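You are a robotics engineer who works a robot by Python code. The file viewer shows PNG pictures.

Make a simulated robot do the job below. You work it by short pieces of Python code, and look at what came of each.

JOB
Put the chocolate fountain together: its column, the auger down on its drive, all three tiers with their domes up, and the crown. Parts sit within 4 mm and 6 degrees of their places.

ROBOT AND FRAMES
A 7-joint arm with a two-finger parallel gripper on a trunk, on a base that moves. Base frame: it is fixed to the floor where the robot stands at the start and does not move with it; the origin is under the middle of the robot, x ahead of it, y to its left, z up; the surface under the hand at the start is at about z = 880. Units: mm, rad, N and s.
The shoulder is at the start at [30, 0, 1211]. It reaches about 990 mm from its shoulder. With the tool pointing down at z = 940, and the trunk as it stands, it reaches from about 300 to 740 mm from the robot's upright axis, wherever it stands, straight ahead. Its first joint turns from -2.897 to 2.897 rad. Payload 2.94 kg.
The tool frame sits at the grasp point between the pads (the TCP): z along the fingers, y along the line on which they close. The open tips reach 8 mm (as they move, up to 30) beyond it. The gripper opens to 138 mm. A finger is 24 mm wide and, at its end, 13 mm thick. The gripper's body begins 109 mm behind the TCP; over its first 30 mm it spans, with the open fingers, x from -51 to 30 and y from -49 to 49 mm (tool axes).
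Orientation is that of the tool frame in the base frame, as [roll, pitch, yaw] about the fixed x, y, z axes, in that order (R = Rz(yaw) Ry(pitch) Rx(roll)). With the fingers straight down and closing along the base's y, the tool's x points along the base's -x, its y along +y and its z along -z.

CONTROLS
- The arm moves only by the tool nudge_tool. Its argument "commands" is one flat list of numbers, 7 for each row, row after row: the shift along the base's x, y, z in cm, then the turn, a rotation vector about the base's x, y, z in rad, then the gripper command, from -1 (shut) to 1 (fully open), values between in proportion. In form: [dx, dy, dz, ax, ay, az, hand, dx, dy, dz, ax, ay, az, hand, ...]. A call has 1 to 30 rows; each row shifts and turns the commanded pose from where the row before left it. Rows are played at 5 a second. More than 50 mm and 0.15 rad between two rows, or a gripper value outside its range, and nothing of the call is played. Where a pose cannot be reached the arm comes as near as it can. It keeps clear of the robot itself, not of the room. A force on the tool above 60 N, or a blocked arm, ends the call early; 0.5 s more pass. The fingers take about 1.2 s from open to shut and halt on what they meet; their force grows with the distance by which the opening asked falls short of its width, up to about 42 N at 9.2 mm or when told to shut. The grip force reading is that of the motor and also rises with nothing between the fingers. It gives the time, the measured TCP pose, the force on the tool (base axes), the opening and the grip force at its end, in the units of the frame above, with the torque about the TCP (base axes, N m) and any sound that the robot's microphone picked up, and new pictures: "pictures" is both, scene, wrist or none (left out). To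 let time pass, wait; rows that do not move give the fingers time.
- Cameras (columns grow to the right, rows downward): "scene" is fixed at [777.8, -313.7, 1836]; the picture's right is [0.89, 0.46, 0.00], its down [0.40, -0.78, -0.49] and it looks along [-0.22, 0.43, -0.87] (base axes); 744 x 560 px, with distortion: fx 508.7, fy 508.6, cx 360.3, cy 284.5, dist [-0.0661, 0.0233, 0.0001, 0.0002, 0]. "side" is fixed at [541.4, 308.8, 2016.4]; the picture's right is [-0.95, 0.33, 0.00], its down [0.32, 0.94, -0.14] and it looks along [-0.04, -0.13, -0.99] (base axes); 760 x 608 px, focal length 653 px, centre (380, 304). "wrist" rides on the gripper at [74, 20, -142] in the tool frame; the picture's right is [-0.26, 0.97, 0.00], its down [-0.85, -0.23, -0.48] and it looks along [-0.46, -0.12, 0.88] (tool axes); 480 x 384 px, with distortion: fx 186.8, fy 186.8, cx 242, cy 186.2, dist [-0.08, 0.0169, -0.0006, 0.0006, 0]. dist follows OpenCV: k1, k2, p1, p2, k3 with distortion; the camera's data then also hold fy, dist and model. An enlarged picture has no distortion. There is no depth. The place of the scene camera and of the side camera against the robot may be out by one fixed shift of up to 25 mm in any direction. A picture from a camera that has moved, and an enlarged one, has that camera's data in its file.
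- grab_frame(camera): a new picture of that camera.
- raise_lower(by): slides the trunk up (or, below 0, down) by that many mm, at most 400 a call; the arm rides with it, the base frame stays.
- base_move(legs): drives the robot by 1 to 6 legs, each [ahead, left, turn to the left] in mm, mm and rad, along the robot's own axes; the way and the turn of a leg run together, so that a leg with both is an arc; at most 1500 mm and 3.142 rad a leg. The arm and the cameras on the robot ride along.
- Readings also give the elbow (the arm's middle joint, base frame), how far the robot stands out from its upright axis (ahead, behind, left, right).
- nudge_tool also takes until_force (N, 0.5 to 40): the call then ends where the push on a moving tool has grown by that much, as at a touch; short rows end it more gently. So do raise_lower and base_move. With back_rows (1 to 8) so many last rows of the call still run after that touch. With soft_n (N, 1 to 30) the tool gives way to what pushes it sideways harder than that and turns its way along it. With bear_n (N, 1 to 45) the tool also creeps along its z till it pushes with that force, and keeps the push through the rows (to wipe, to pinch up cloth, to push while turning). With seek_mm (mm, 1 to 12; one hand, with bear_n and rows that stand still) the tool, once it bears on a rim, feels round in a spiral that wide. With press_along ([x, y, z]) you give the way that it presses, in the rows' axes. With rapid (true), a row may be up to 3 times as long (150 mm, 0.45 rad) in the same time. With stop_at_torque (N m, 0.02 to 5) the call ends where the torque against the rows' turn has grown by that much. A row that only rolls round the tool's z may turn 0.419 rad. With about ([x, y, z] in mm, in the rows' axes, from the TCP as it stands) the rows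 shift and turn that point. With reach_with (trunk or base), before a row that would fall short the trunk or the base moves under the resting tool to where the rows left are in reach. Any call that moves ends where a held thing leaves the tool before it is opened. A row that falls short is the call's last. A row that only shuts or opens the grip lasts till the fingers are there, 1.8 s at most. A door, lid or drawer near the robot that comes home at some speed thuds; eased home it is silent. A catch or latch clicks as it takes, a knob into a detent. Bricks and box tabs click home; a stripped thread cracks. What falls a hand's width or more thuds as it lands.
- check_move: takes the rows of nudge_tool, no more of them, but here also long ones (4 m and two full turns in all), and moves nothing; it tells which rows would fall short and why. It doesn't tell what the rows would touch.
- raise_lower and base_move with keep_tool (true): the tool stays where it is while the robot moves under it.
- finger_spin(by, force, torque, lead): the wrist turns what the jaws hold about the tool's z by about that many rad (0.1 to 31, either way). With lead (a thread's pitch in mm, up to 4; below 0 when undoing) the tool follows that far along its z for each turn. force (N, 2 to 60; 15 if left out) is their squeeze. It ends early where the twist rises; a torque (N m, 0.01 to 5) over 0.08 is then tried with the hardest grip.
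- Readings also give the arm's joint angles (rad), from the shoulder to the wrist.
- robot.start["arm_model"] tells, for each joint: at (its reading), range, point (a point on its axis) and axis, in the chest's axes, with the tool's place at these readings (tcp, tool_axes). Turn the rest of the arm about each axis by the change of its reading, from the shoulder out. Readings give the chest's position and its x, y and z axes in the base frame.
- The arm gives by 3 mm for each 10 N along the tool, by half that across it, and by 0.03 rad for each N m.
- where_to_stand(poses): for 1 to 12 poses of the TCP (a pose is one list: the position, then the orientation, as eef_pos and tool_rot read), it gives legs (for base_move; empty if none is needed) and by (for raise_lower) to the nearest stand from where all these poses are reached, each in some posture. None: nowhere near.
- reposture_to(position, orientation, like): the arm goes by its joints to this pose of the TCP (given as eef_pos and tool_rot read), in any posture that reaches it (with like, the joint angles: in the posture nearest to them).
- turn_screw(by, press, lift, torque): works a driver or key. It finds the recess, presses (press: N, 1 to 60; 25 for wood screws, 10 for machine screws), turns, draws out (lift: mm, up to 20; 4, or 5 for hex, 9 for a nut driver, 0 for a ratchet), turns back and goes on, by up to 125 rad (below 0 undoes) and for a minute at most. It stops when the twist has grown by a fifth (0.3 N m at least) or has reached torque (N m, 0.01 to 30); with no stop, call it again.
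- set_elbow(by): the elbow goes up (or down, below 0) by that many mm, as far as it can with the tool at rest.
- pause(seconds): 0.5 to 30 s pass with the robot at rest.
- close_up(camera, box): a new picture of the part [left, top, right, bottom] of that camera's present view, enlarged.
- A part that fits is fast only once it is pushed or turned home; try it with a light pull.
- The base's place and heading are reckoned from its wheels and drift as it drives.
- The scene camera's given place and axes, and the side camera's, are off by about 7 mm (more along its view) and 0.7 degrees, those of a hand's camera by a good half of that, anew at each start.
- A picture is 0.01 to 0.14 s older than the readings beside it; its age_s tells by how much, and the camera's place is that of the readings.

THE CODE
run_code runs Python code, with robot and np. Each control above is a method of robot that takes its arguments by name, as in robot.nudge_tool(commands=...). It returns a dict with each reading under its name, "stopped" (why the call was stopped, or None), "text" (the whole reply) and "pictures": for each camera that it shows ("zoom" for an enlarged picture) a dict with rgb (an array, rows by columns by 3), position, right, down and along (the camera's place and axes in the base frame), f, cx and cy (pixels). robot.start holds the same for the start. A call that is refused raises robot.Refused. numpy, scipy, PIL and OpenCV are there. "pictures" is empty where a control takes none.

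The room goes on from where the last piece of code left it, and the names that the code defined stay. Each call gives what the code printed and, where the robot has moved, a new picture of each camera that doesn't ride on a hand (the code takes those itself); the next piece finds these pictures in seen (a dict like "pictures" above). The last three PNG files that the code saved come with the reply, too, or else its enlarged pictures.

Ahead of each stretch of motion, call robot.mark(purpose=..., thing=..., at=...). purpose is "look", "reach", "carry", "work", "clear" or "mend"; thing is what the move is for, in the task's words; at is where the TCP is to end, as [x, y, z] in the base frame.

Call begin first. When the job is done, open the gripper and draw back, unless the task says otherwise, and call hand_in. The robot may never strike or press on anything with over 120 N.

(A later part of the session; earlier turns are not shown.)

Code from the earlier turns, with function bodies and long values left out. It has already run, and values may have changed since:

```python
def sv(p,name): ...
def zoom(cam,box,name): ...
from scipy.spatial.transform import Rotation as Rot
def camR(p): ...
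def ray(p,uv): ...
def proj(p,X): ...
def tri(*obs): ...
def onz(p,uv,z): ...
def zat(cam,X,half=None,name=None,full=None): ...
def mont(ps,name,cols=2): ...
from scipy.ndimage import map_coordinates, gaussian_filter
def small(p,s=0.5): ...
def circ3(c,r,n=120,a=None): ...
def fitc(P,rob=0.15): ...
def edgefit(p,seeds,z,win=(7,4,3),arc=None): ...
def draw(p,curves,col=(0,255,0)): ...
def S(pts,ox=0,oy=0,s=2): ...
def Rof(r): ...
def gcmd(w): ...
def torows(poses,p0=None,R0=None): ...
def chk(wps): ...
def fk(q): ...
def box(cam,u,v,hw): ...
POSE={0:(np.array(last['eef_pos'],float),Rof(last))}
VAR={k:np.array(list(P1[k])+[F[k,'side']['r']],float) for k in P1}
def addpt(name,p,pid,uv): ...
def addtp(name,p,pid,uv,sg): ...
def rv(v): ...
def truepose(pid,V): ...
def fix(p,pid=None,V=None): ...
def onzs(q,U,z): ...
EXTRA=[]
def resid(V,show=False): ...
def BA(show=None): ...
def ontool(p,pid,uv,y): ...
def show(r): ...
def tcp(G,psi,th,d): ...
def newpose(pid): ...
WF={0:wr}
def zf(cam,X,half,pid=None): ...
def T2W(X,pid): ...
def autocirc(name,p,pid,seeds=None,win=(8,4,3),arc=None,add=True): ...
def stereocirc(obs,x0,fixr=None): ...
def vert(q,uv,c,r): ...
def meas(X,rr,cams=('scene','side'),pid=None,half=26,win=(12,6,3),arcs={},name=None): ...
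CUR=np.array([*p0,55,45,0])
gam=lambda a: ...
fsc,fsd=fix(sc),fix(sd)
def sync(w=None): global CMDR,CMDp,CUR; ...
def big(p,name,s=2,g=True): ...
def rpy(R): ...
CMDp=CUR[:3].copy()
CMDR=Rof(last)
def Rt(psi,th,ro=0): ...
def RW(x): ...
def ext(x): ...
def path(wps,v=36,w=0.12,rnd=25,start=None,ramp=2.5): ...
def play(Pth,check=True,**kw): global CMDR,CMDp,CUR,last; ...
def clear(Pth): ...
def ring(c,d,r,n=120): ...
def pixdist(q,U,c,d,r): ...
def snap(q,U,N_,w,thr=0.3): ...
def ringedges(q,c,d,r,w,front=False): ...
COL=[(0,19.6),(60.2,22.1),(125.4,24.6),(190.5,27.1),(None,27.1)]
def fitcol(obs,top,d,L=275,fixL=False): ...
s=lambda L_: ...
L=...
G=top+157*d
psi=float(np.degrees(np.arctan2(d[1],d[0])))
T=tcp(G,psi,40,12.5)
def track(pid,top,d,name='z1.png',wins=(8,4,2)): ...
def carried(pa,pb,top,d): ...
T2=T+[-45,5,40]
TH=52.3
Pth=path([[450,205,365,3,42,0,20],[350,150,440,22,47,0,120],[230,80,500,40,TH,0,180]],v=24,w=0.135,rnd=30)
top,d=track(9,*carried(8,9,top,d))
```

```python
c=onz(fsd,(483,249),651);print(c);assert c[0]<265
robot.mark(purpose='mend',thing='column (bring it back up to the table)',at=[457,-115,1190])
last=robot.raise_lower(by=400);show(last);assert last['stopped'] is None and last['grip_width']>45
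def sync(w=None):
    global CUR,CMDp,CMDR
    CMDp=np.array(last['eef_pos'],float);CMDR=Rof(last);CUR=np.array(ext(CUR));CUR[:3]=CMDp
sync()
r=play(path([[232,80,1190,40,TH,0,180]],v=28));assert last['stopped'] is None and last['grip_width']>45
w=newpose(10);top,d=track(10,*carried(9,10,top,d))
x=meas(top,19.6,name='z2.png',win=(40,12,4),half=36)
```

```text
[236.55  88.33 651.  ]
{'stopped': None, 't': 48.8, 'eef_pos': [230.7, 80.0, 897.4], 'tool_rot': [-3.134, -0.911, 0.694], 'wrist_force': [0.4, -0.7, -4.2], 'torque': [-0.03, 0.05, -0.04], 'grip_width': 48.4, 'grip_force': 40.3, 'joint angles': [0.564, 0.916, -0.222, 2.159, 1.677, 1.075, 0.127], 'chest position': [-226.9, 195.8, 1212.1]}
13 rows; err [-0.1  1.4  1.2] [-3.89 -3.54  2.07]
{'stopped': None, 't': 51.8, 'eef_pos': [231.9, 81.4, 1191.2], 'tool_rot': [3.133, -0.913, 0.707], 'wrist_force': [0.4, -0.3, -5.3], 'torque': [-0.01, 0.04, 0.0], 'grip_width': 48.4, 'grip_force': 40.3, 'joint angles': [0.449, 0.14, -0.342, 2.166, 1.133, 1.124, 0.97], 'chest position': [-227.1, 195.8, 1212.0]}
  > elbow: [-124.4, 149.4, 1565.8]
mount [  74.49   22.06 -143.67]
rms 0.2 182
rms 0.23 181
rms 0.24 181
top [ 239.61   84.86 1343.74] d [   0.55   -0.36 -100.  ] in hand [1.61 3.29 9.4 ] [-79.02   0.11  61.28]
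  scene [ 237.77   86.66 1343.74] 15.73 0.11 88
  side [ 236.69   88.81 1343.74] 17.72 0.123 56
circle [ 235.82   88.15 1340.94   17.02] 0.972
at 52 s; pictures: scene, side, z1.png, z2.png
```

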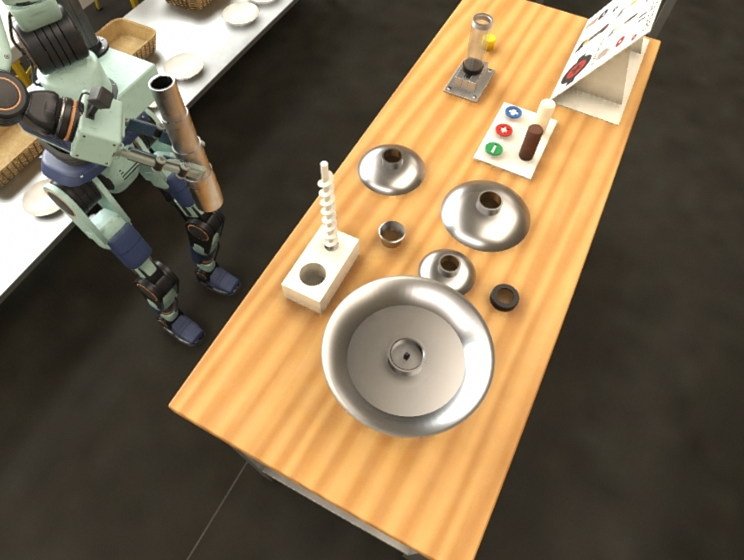

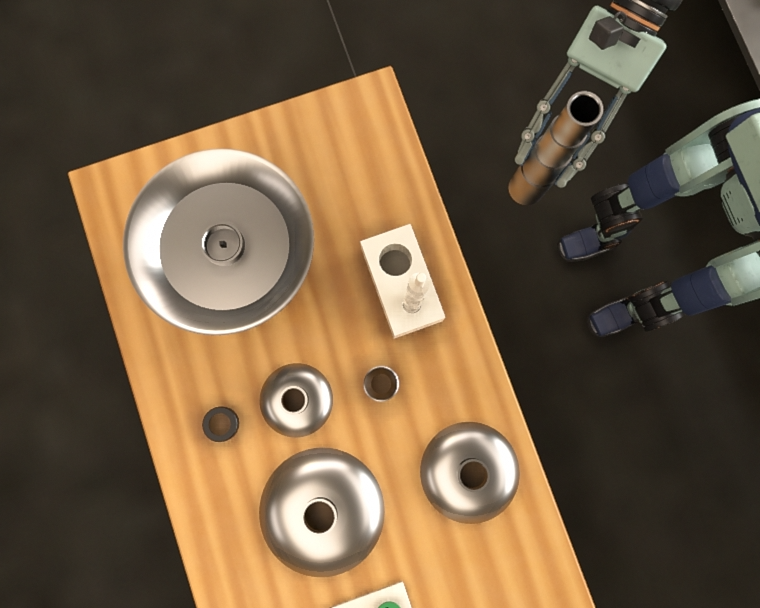

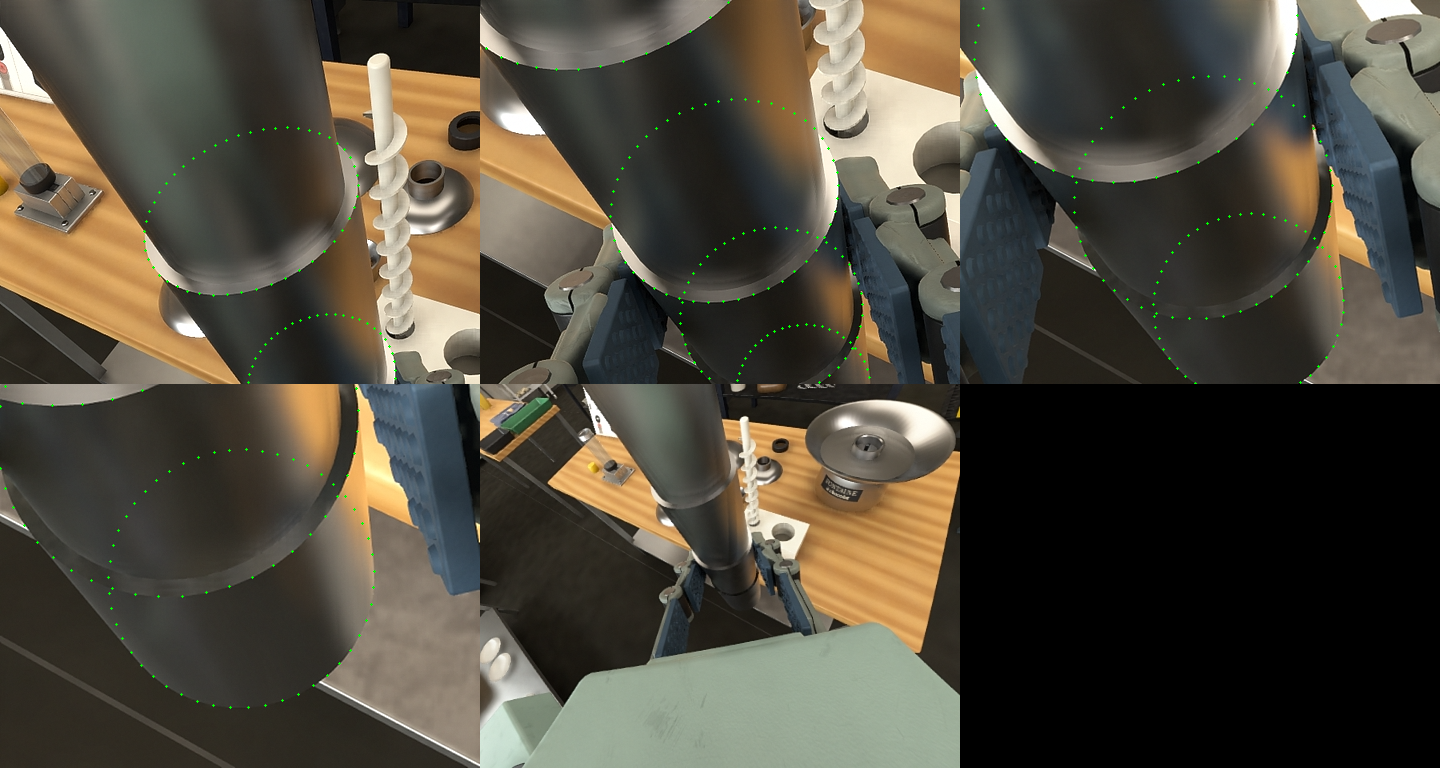

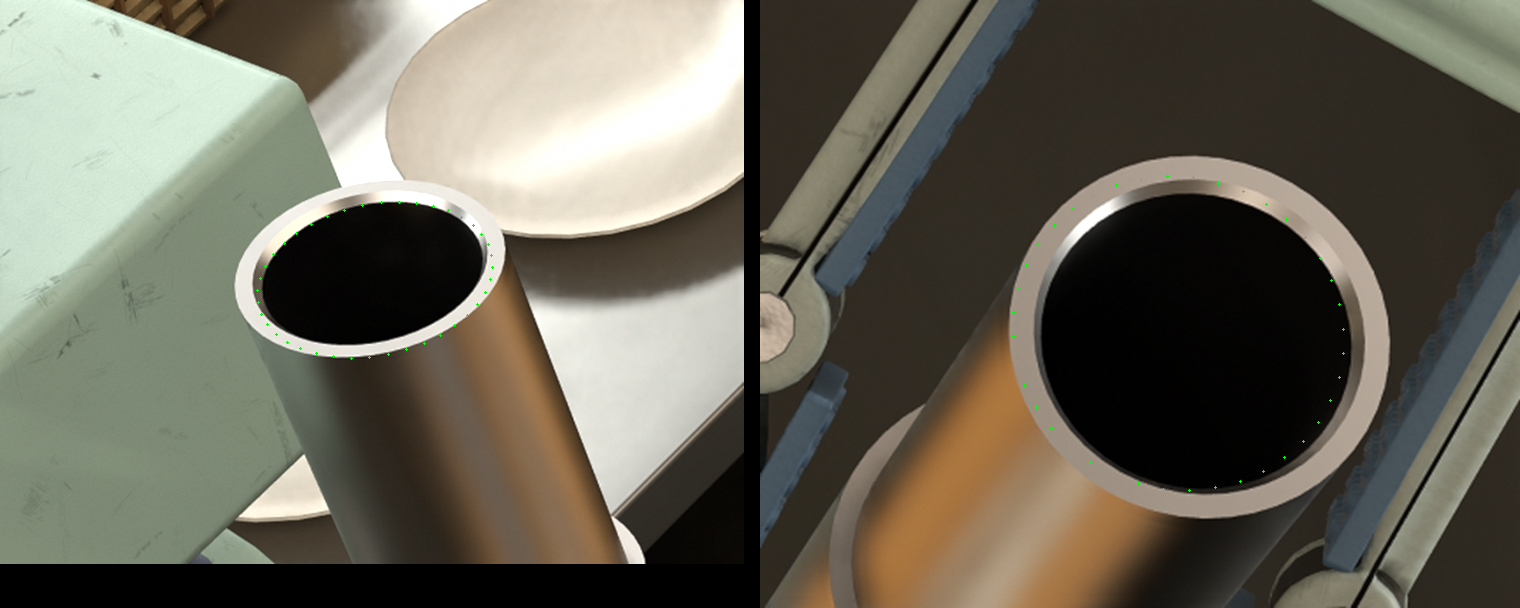

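```python
robot.mark(purpose='carry',thing='column',at=[695,-4,1122])
last=robot.base_move(legs=[[224,-160,0]]);print(last['text']);assert last['stopped'] is None and last['grip_width']>45
sync()
w=newpose(11);top,d=track(11,*carried(10,11,top,d))
def seek(q,X,rr,rng=8,step=0.5):
    "best shift of a known level circle by edge strength"
    g=np.stack([gaussian_filter(np.sqrt(q['rgb'][...,k].astype(float)),2.0) for k in range(3)]);gy,gx=np.gradient(g,axis=(1,2))
    rs=np.atleast_1d(rr);C0=np.concatenate([circ3(X,r_,48) for r_ in rs]);U0=proj(q,C0)
    T=np.concatenate([np.roll(u,-1,0)-np.roll(u,1,0) for u in np.split(U0,len(rs))]);N_=np.c_[T[:,1],-T[:,0]];N_/=np.linalg.norm(N_,axis=1)[:,None]
    Jx=proj(q,C0+[1,0,0])-U0;Jy=proj(q,C0+[0,1,0])-U0;best=(-1,0,0)
    for dx in np.arange(-rng,rng+.01,step):
        for dy in np.arange(-rng,rng+.01,step):
            U=np.round(U0+dx*Jx+dy*Jy).astype(int);u=np.clip(U[:,0],0,g.shape[2]-1);v=np.clip(U[:,1],0,g.shape[1]-1)
            s_=np.sqrt(np.linalg.norm(gx[:,v,u]*N_[:,0]+gy[:,v,u]*N_[:,1],axis=0)).sum()
            if s_>best[0]: best=(s_,dx,dy)
    return np.array(X[:3],float)+[best[1],best[2],0]
def meas(X,rr,cams=('scene','side'),pid=None,half=32,win=(4,3),arcs={},name=None,rng=8):
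    obs=[];r0=np.atleast_1d(rr)[0]
    for c in cams:
        p=zf(c,X,half,pid);q=fix(p,pid);X1=seek(q,X,rr,rng)
        f=edgefit(q,proj(q,circ3(X1,r0,8)),X[2],win,arcs.get(c));print(' ',c,f['c'],round(f['r'],2),round(f['rms'],3),f['n'])
        obs.append((q,f['pts']))
    x,e=stereocirc(obs,[*X[:3],r0]);print('circle',x,e)
    global LASTOBS;LASTOBS=obs
    if name: mont([draw(q,[circ3(x,x[3],40)]) for q,_ in obs],name,len(obs))
    return x
big(w,'z2.png',2.5,False)
print('foot',top+d*L)
```

```text
t: 53.9
eef_pos: [453.4, -75.7, 1192.1]
tool_rot: [3.139, -0.915, 0.694]
wrist_force: [-0.1, -0.2, -4.4]
torque: [-0.05, 0.0, -0.03]
grip_width: 48.4
grip_force: 41.0
joint angles: [0.445, 0.136, -0.342, 2.169, 1.134, 1.117, 0.977]
elbow: [92.4, -6.0, 1561.8]
trunk travel left (down, up): [-432.0, 22.0]
robot x, y, heading: [-3.0, 36.9, 0.001]
stands out: [505.0, 283.0, 283.0, 304.0]
chest position: [-4.9, 38.9, 1211.6]
chest axes: [[1.0, 0.0001, 0.0002], [-0.0001, 1.0, -0.0003], [-0.0002, 0.0003, 1.0]]
mount [  74.98   21.39 -142.74]
rms 0.16 183
rms 0.2 184
rms 0.22 183
top [ 461.59  -71.36 1344.08] d [   0.29   -0.18 -100.  ] in hand [ 1.66  2.39 10.39] [-79.19   0.17  61.07]
foot [ 462.4   -71.85 1068.09]
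at 54 s; pictures: scene, side, z1.png, z2.png
```

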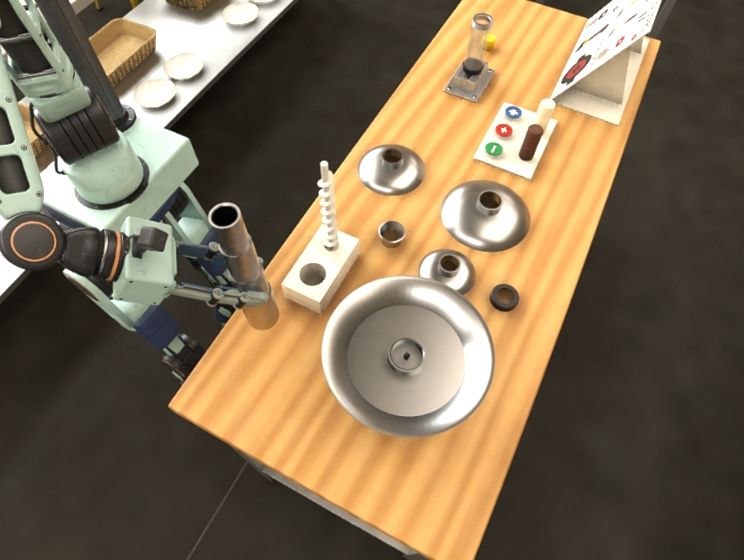

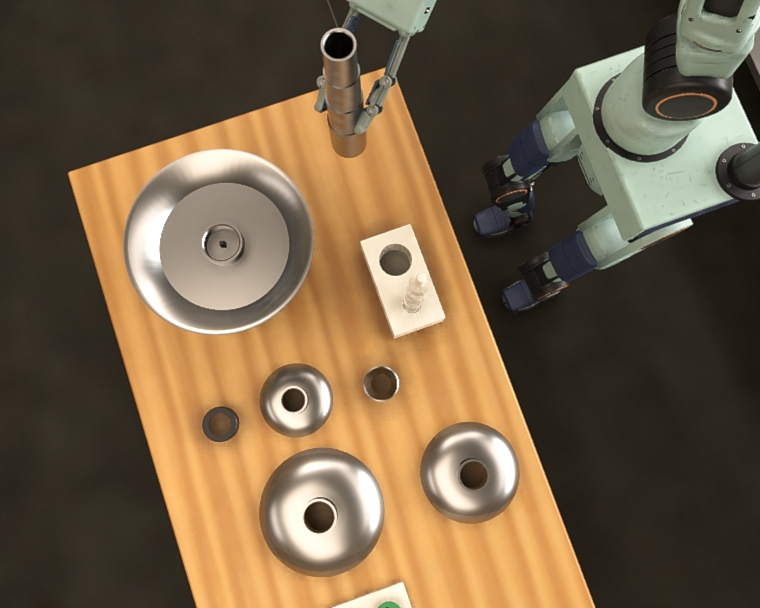

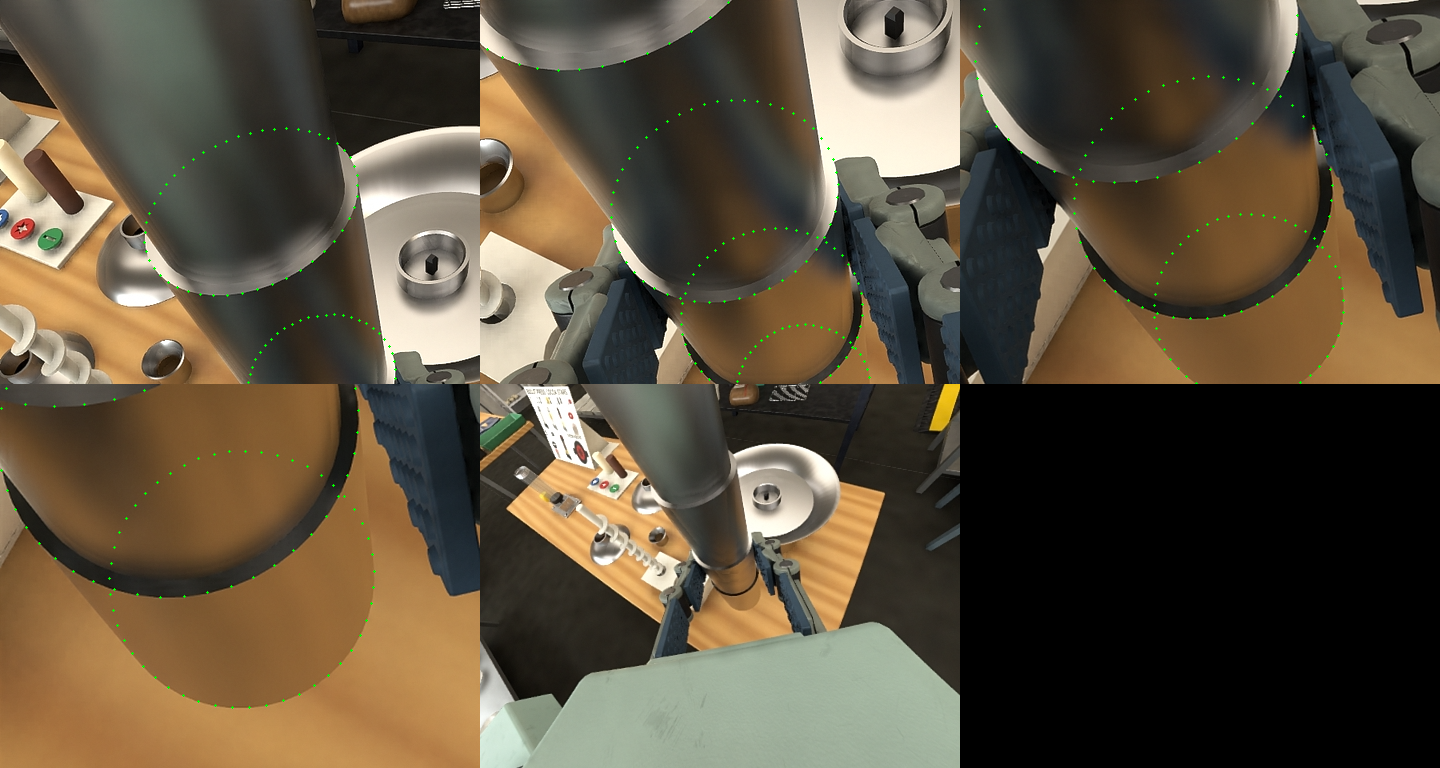

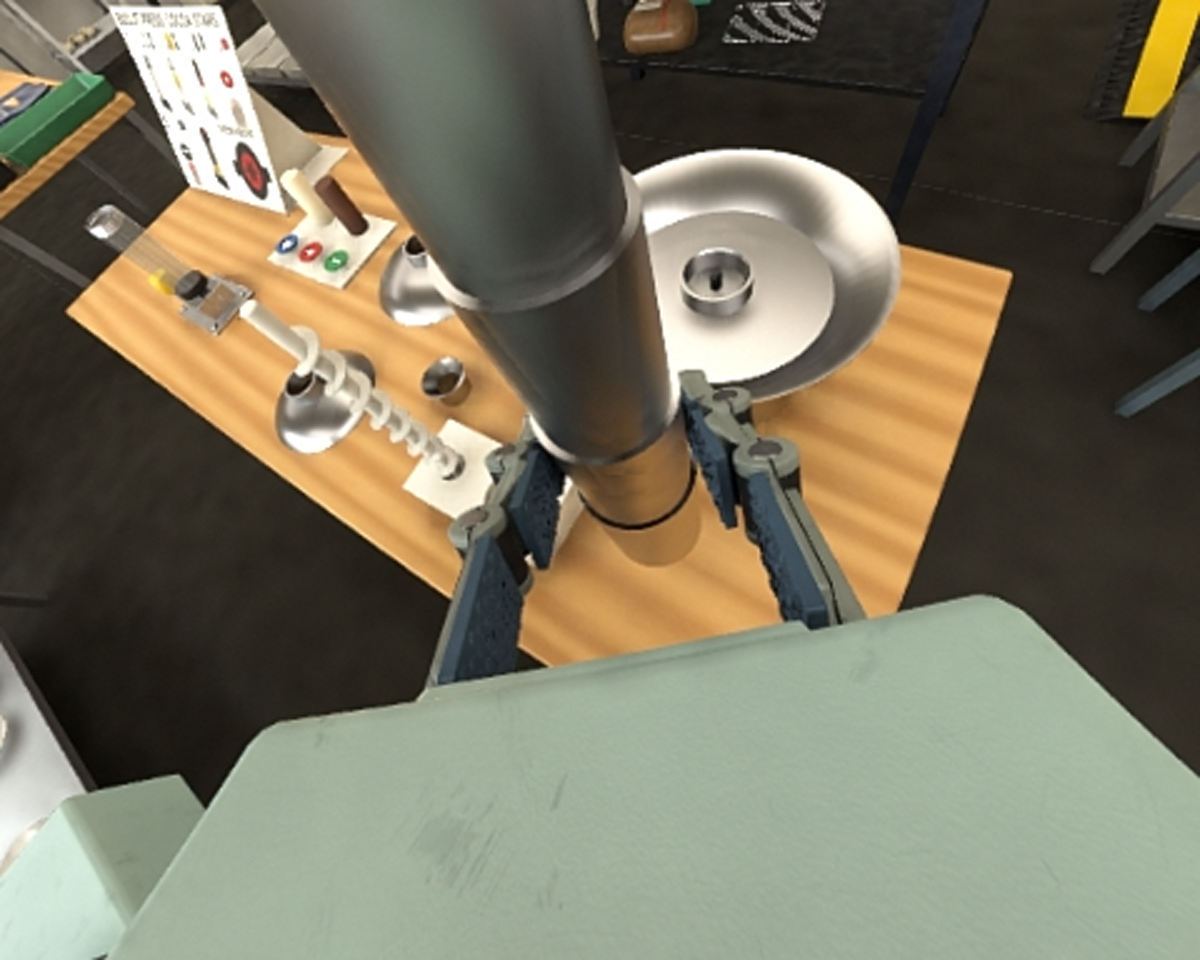

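```python
NOM=np.array([74,20,-142.]);RAW=dict(POSE)
bs=np.array([WF[k]['position']-POSE[k][0]-POSE[k][1]@NOM for k in WF]);BIAS=bs.mean(0);print(bs,BIAS)
Ms=Rot.from_matrix([POSE[k][1].T@camR(WF[k]).T for k in WF]);MR=Ms.mean().as_matrix();print((Ms*Ms.mean().inv()).as_rotvec()*1000)
def campose(w): R=camR(w).T@MR.T;return w['position']-BIAS-R@NOM,R
for k in WF: POSE[k]=campose(WF[k])
def newpose(pid):
    w=robot.grab_frame(camera='wrist')['pictures']['wrist'];w['cam']='wrist';WF[pid]=w;POSE[pid]=campose(w)
    print('rest pose',POSE[pid][0],'vs cmd',POSE[pid][0]-CMDp,Rot.from_matrix(POSE[pid][1]@CMDR.T).as_rotvec()*1000);return w
for k in list(VAR):
    if k.startswith('pose') and k not in ('pose0','pose1','pose11'): del VAR[k]
VAR['drift']=np.zeros(3)
def truepose(pid,V):
    t,R=POSE[pid];d=V.get('pose%s'%pid,np.zeros(6))
    if pid<=4: M=rv([0,0,V['drift'][2]]);t=M@t+[*V['drift'][:2],0];R=M@R
    return t+d[:3]*1.5,rv(d[3:]*1.5)@R
def fix(p,pid=None,V=None):
    V=V or VAR;q=dict(p);d=V[p['cam']]
    if p['cam']=='wrist':
        t2,R2=truepose(pid,V);q['position']=t2+R2@(NOM+d[:3]*1.6);M=R2@rv(d[3:])@MR
    else:
        q['position']=p['position']+d[:3]+V['shift'];M=rv(d[3:])@camR(p).T
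    q['right'],q['down'],q['along']=M.T;return q
VAR['wrist'][:3]=(VAR['wrist'][:3]+[-1,-1.5,-0.7])/1.6
EXTRA.append(lambda V:V['drift']/10)
W11={k:zf('wrist',VAR[k][:3],20,11) for k in ('socket','crown','s3','s4')}
G11={c:zf(c,T2W([14,0,-30],11),50) for c in ('scene','side')}
G11['wL']=zf('wrist',T2W([14,39,-30],11),30,11);G11['wR']=zf('wrist',T2W([14,-39,-30],11),30,11)
mont(list(W11.values())+[G11['wL'],G11['wR']],'z1.png',3)
mont([G11['scene'],G11['side']],'z2.png')
```

```text
[[ 0.95 -1.63  1.34]
 [ 1.51 -0.24  0.77]
 [ 1.36 -0.35  0.9 ]
 [ 0.05  0.24  1.31]
 [ 1.01  0.14  0.17]
 [ 1.11  0.14  1.27]
 [ 0.08 -0.66 -0.19]
 [ 0.29 -2.26  0.91]
 [ 0.31 -1.94  0.56]
 [ 0.9   0.67  1.89]
 [ 0.54 -2.23  1.42]
 [ 0.9  -1.06  1.23]] [ 0.75 -0.77  0.97]
[[-1.8  -1.99 -1.43]
 [-1.56  1.76 -0.59]
 [-1.41  1.73  0.18]
 [ 3.25 -1.03 -1.54]
 [ 1.66 -1.27  0.7 ]
 [ 0.67 -1.53  2.02]
 [-0.18 -0.92  0.21]
 [-0.36  4.09 -1.28]
 [ 1.22 -1.37 -0.07]
 [-0.04  1.66  1.5 ]
 [-1.91  0.36  0.96]
 [ 0.45 -1.47 -0.64]]
at 54 s; pictures: z1.png, z2.png
```

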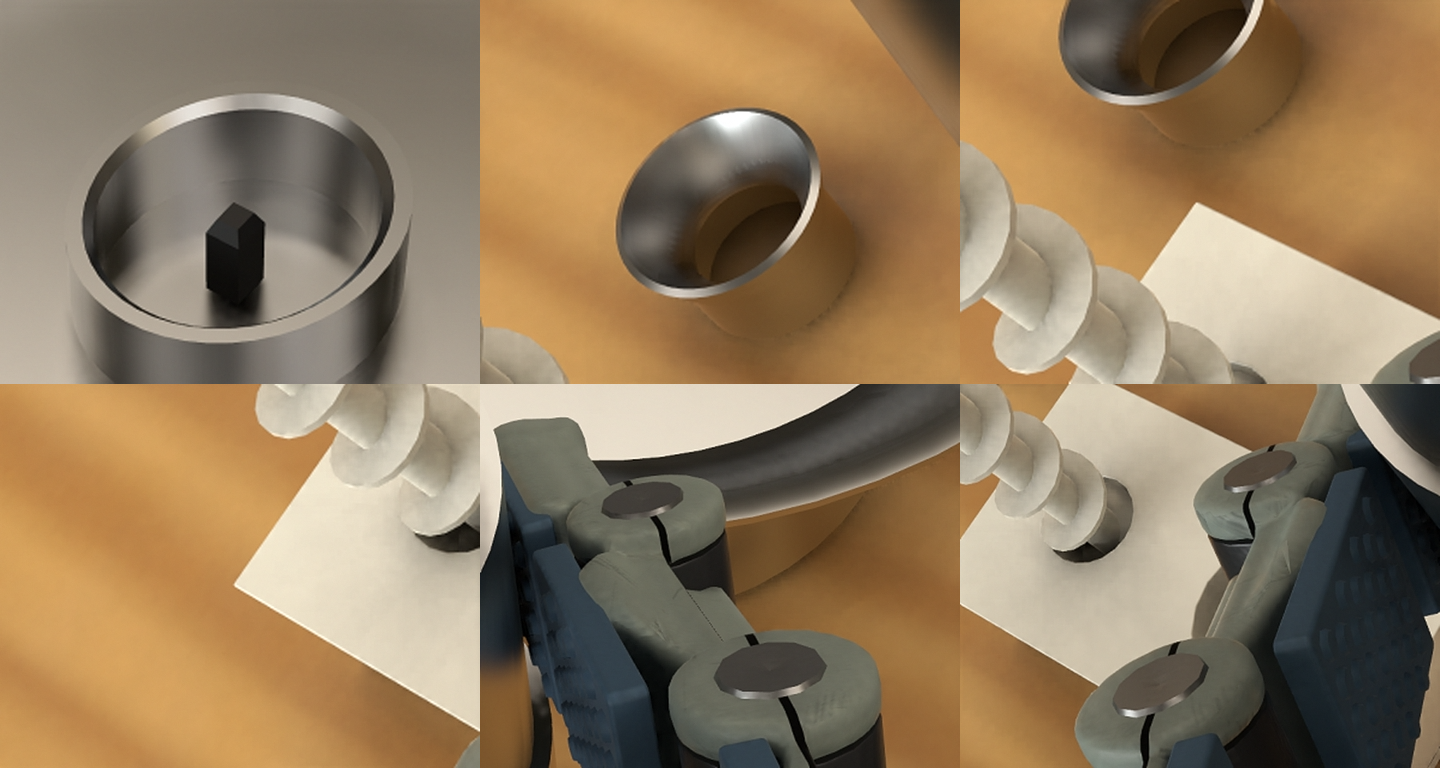

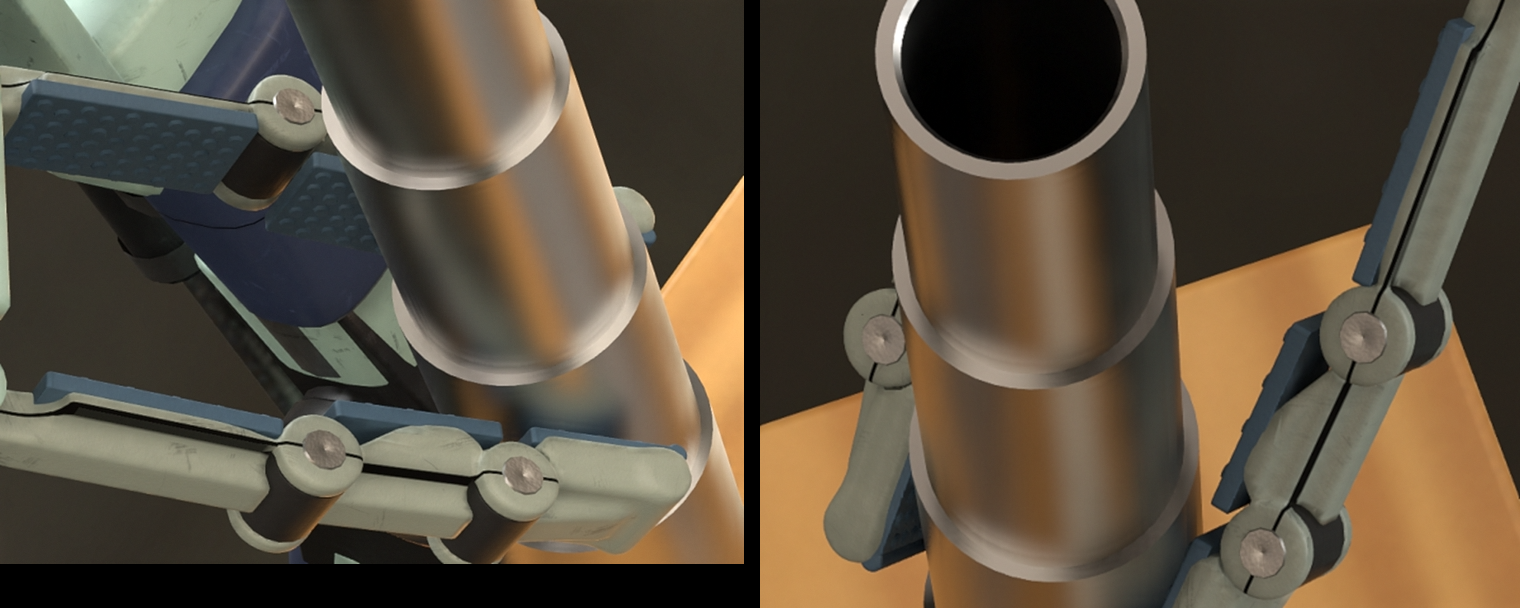

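```python
autocirc('socket',W11['socket'],11,[(82,228),(245,93),(395,198),(225,327)],win=(4,3))
autocirc('crown',W11['crown'],11,[(135,230),(260,108),(342,175),(212,298)],win=(4,3))
addpt('s3',W11['s3'],11,(237,203));addpt('s4',W11['s4'],11,(235,201))
for nm,p,uv,sg in [('pp48','scene',(293,105),(1,-1,1)),('pp48','scene',(324,448),(1,1,1)),('pd48','scene',(523,474),(1,1,1)),
 ('pd48','side',(122,340),(1,1,1)),('pp48','side',(602,335),(1,-1,1)),('pd48','side',(501,552),(1,-1,1)),
 ('pd48','wL',(162,497),(1,1,1)),('pp48','wL',(290,667),(1,1,1)),('pd48','wR',(299,469),(1,-1,1)),('pp48','wR',(199,682),(1,-1,1))]:
    addtp(nm,G11[p],11,(uv[0],uv[1]-(384 if p[0]=='w' else 0)),sg)
VAR['pd48']=np.array([14,38,-8.]);VAR['pp48']=np.array([14,39,-48.])
BA(['socket','crown','small','mid','big','b1','drift','pose0','pose1','pose11','wrist','pd48','pp48','pd80','pp80'])
for k in (0,1,11): print(k,RAW[k][0]-POSE[k][0],Rot.from_matrix(RAW[k][1]@POSE[k][1].T).as_rotvec()*1000)
top,d=track(11,top,d)
x=meas(top,[19.6,17.2],name='z2.png',half=40)
```

```text
socket wrist [ 698.76   -0.39 1016.32] 29.71 0.063 104
crown wrist [535.86 289.04 909.63] 29.68 0.071 94
cost 19.293662651047434 455
pt b1 wrist 0 1.5
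socket [ 698.02   -1.58 1017.26   29.66] +- [1.57 0.97 1.4  0.13]
crown [535.27 286.83 910.83  29.6 ] +- [1.19 2.   1.82 0.14]
small [681.83 263.71 920.37  19.98] +- [1.64 1.92 1.77 0.1 ]
mid [443.43 476.96 926.7   22.51] +- [1.25 2.8  1.77 0.11]
big [700.35 453.73 933.04  24.97] +- [1.86 2.69 1.71 0.12]
b1 [488.51  49.87 878.44] +- [0.95 1.12 2.01]
drift [-3.88  0.33 -3.7 ] +- [0.71 1.14 2.09]
pose0 [-0.01  0.07 -0.   -0.53  0.51 -0.01] +- [0.26 0.3  0.26 0.73 0.77 0.73]
pose1 [ 0.01 -0.07  0.    0.16 -0.   -0.03] +- [0.26 0.3  0.22 0.69 0.68 0.74]
pose11 [ 0.    0.01  0.   -0.1   0.24  0.21] +- [0.3  0.3  0.23 0.78 0.82 0.99]
wrist [-0.61 -3.64 -5.51 -1.85  1.24  4.3 ] +- [0.22 0.11 0.54 0.9  0.96 1.  ]
pd48 [13.42 37.95 -7.33] +- [0.26 0.21 1.06]
pp48 [ 13.48  38.89 -47.78] +- [0.24 0.22 0.98]
pd80 [ 13.5   54.38 -10.66] +- [0.29 0.29 1.02]
pp80 [ 13.37  55.48 -50.74] +- [0.27 0.29 0.93]
0 [-0.51  0.5  -0.48] [-1.8   2.   -1.43]
1 [-0.52 -0.63  0.48] [ 1.06 -1.57 -1.52]
11 [ 0.04  0.43 -0.16] [ 1.12 -0.98 -0.74]
rms 1.65 141
rms 1.13 125
rms 0.65 94
top [ 462.2   -69.23 1342.14] d [  -0.18   -0.69 -100.  ] in hand [ 0.65  0.98 12.5 ] [-79.52   0.24  60.64]
  scene [ 458.06  -70.37 1342.14] 19.62 0.037 120
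  side [ 458.49  -71.23 1342.14] 19.65 0.036 120
circle [ 458.59  -70.79 1342.94   19.61] 0.04
at 54 s; pictures: z1.png, z2.png
```

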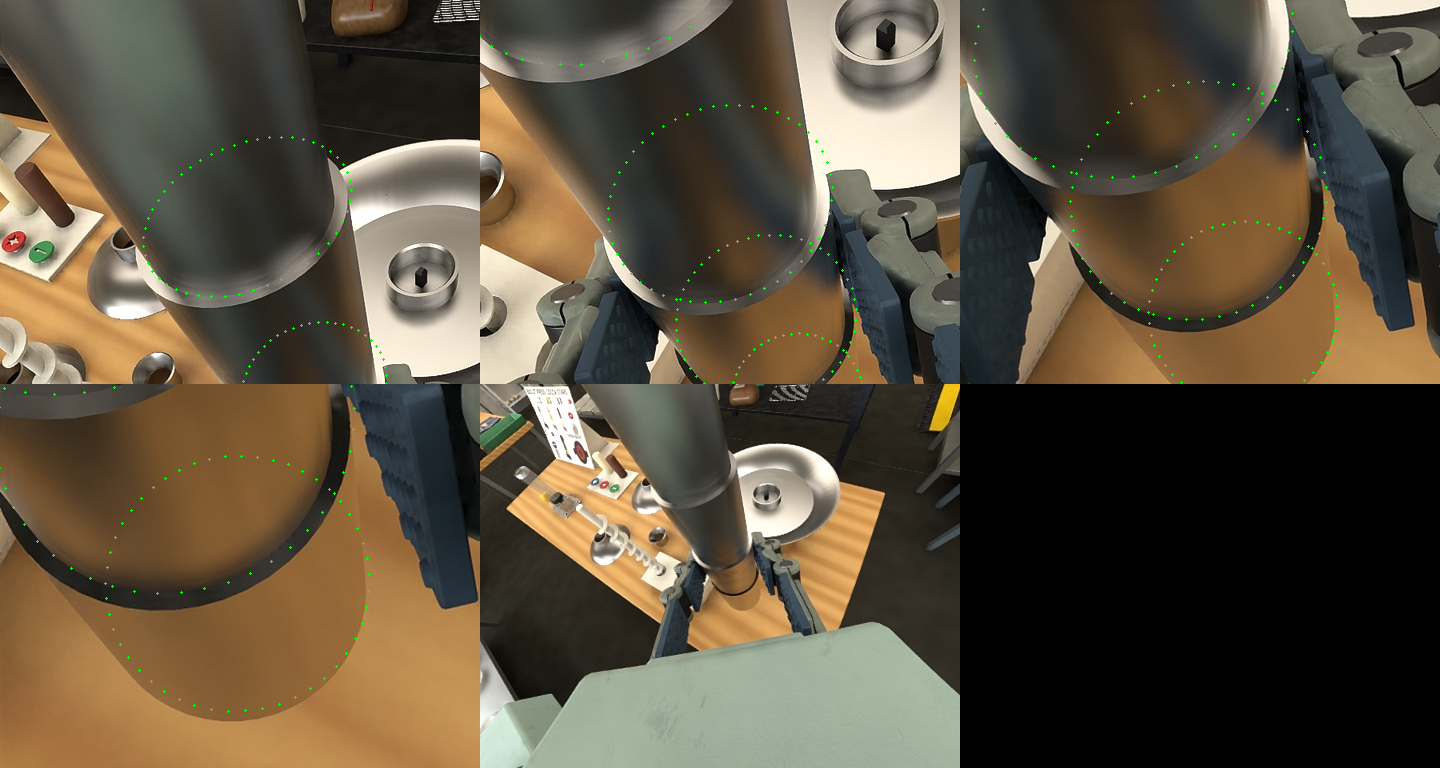

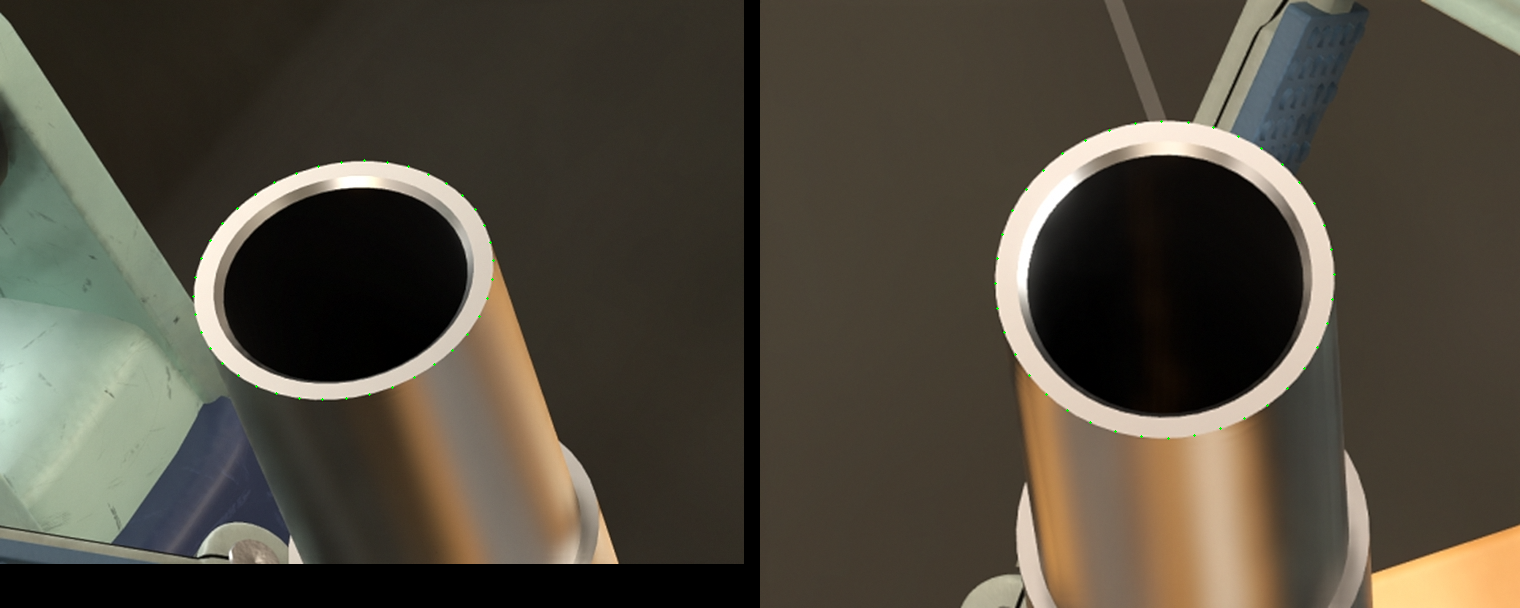

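```python
top,d=track(11,x[:3].copy(),np.array([0.003,-0.002,-1.]),wins=(6,4,2))
t,R=POSE[11];foot_h=R.T@(top+d*L-t);d_h=R.T@d;TH=float(np.degrees(np.arctan2(-d_h[0],d_h[2])));print(foot_h,d_h,TH)
assert np.linalg.norm(top-x[:3])<2
SO=VAR['socket'][:3].copy()
T=SO+[0,0,8]-Rt(30,TH,180)@foot_h
robot.mark(purpose='carry',thing='column',at=[float(T[0]),float(T[1]),float(T[2]-28)])
Pth=path([[T[0],T[1],1192,30,TH,0,180],[*T,30,TH,0,180]],v=22,rnd=15,ramp=3)
r=play(Pth)
w=newpose(12);top,d=track(12,*carried(11,12,top,d));print('foot',top+d*L)
x=meas(top,[19.6,17.2],name='z2.png',half=40)
Bt={c:fix(zf(c,SO,40 if c!='wrist' else 28,12),12) for c in ('scene','side','wrist')}
mont([draw(q,[circ3(SO,29.66,60),ring(top+d*L,d,27.1,60)]) for q in Bt.values()],'z3.png')
```

```text
rms 0.19 183
rms 0.24 183
rms 0.25 183
top [ 458.49  -70.81 1343.44] d [   0.35   -0.27 -100.  ] in hand [-0.03 -0.16  9.49] [-79.11   0.24  61.17]
[-94.16   0.13  82.28] [-0.79  0.    0.61] 52.28605941600473
16 rows; err [ 0.53  0.3  -0.38] [ 3.12 -1.01  2.25]
{'stopped': None, 't': 57.6, 'eef_pos': [692.0, -4.9, 1149.7], 'tool_rot': [-3.138, -0.915, 0.523], 'wrist_force': [-0.8, 0.7, -3.7], 'torque': [0.0, 0.03, 0.03], 'grip_width': 48.4, 'grip_force': 40.7, 'joint angles': [0.199, 0.524, -0.143, 1.724, 1.391, 0.703, 1.262], 'chest position': [-2.7, 37.3, 1212.2]}
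  > elbow: [231.1, -7.3, 1504.3]
rest pose [ 691.66   -5.85 1149.99] vs cmd [ 0.18 -0.64 -0.09] [1.16 0.02 1.37]
rms 0.21 176
rms 0.23 177
rms 0.24 178
top [ 697.99   -1.81 1301.02] d [   0.03   -0.06 -100.  ] in hand [-0.14 -0.21  9.58] [-79.14   0.17  61.12]
foot [ 698.08   -1.97 1025.03]
  scene [ 699.21   -1.58 1301.02] 19.54 0.043 111
  side [ 699.     -0.96 1301.02] 19.56 0.026 114
circle [ 699.13   -1.22 1300.42   19.57] 0.036
at 58 s; pictures: scene, side, z1.png, z2.png, z3.png
```

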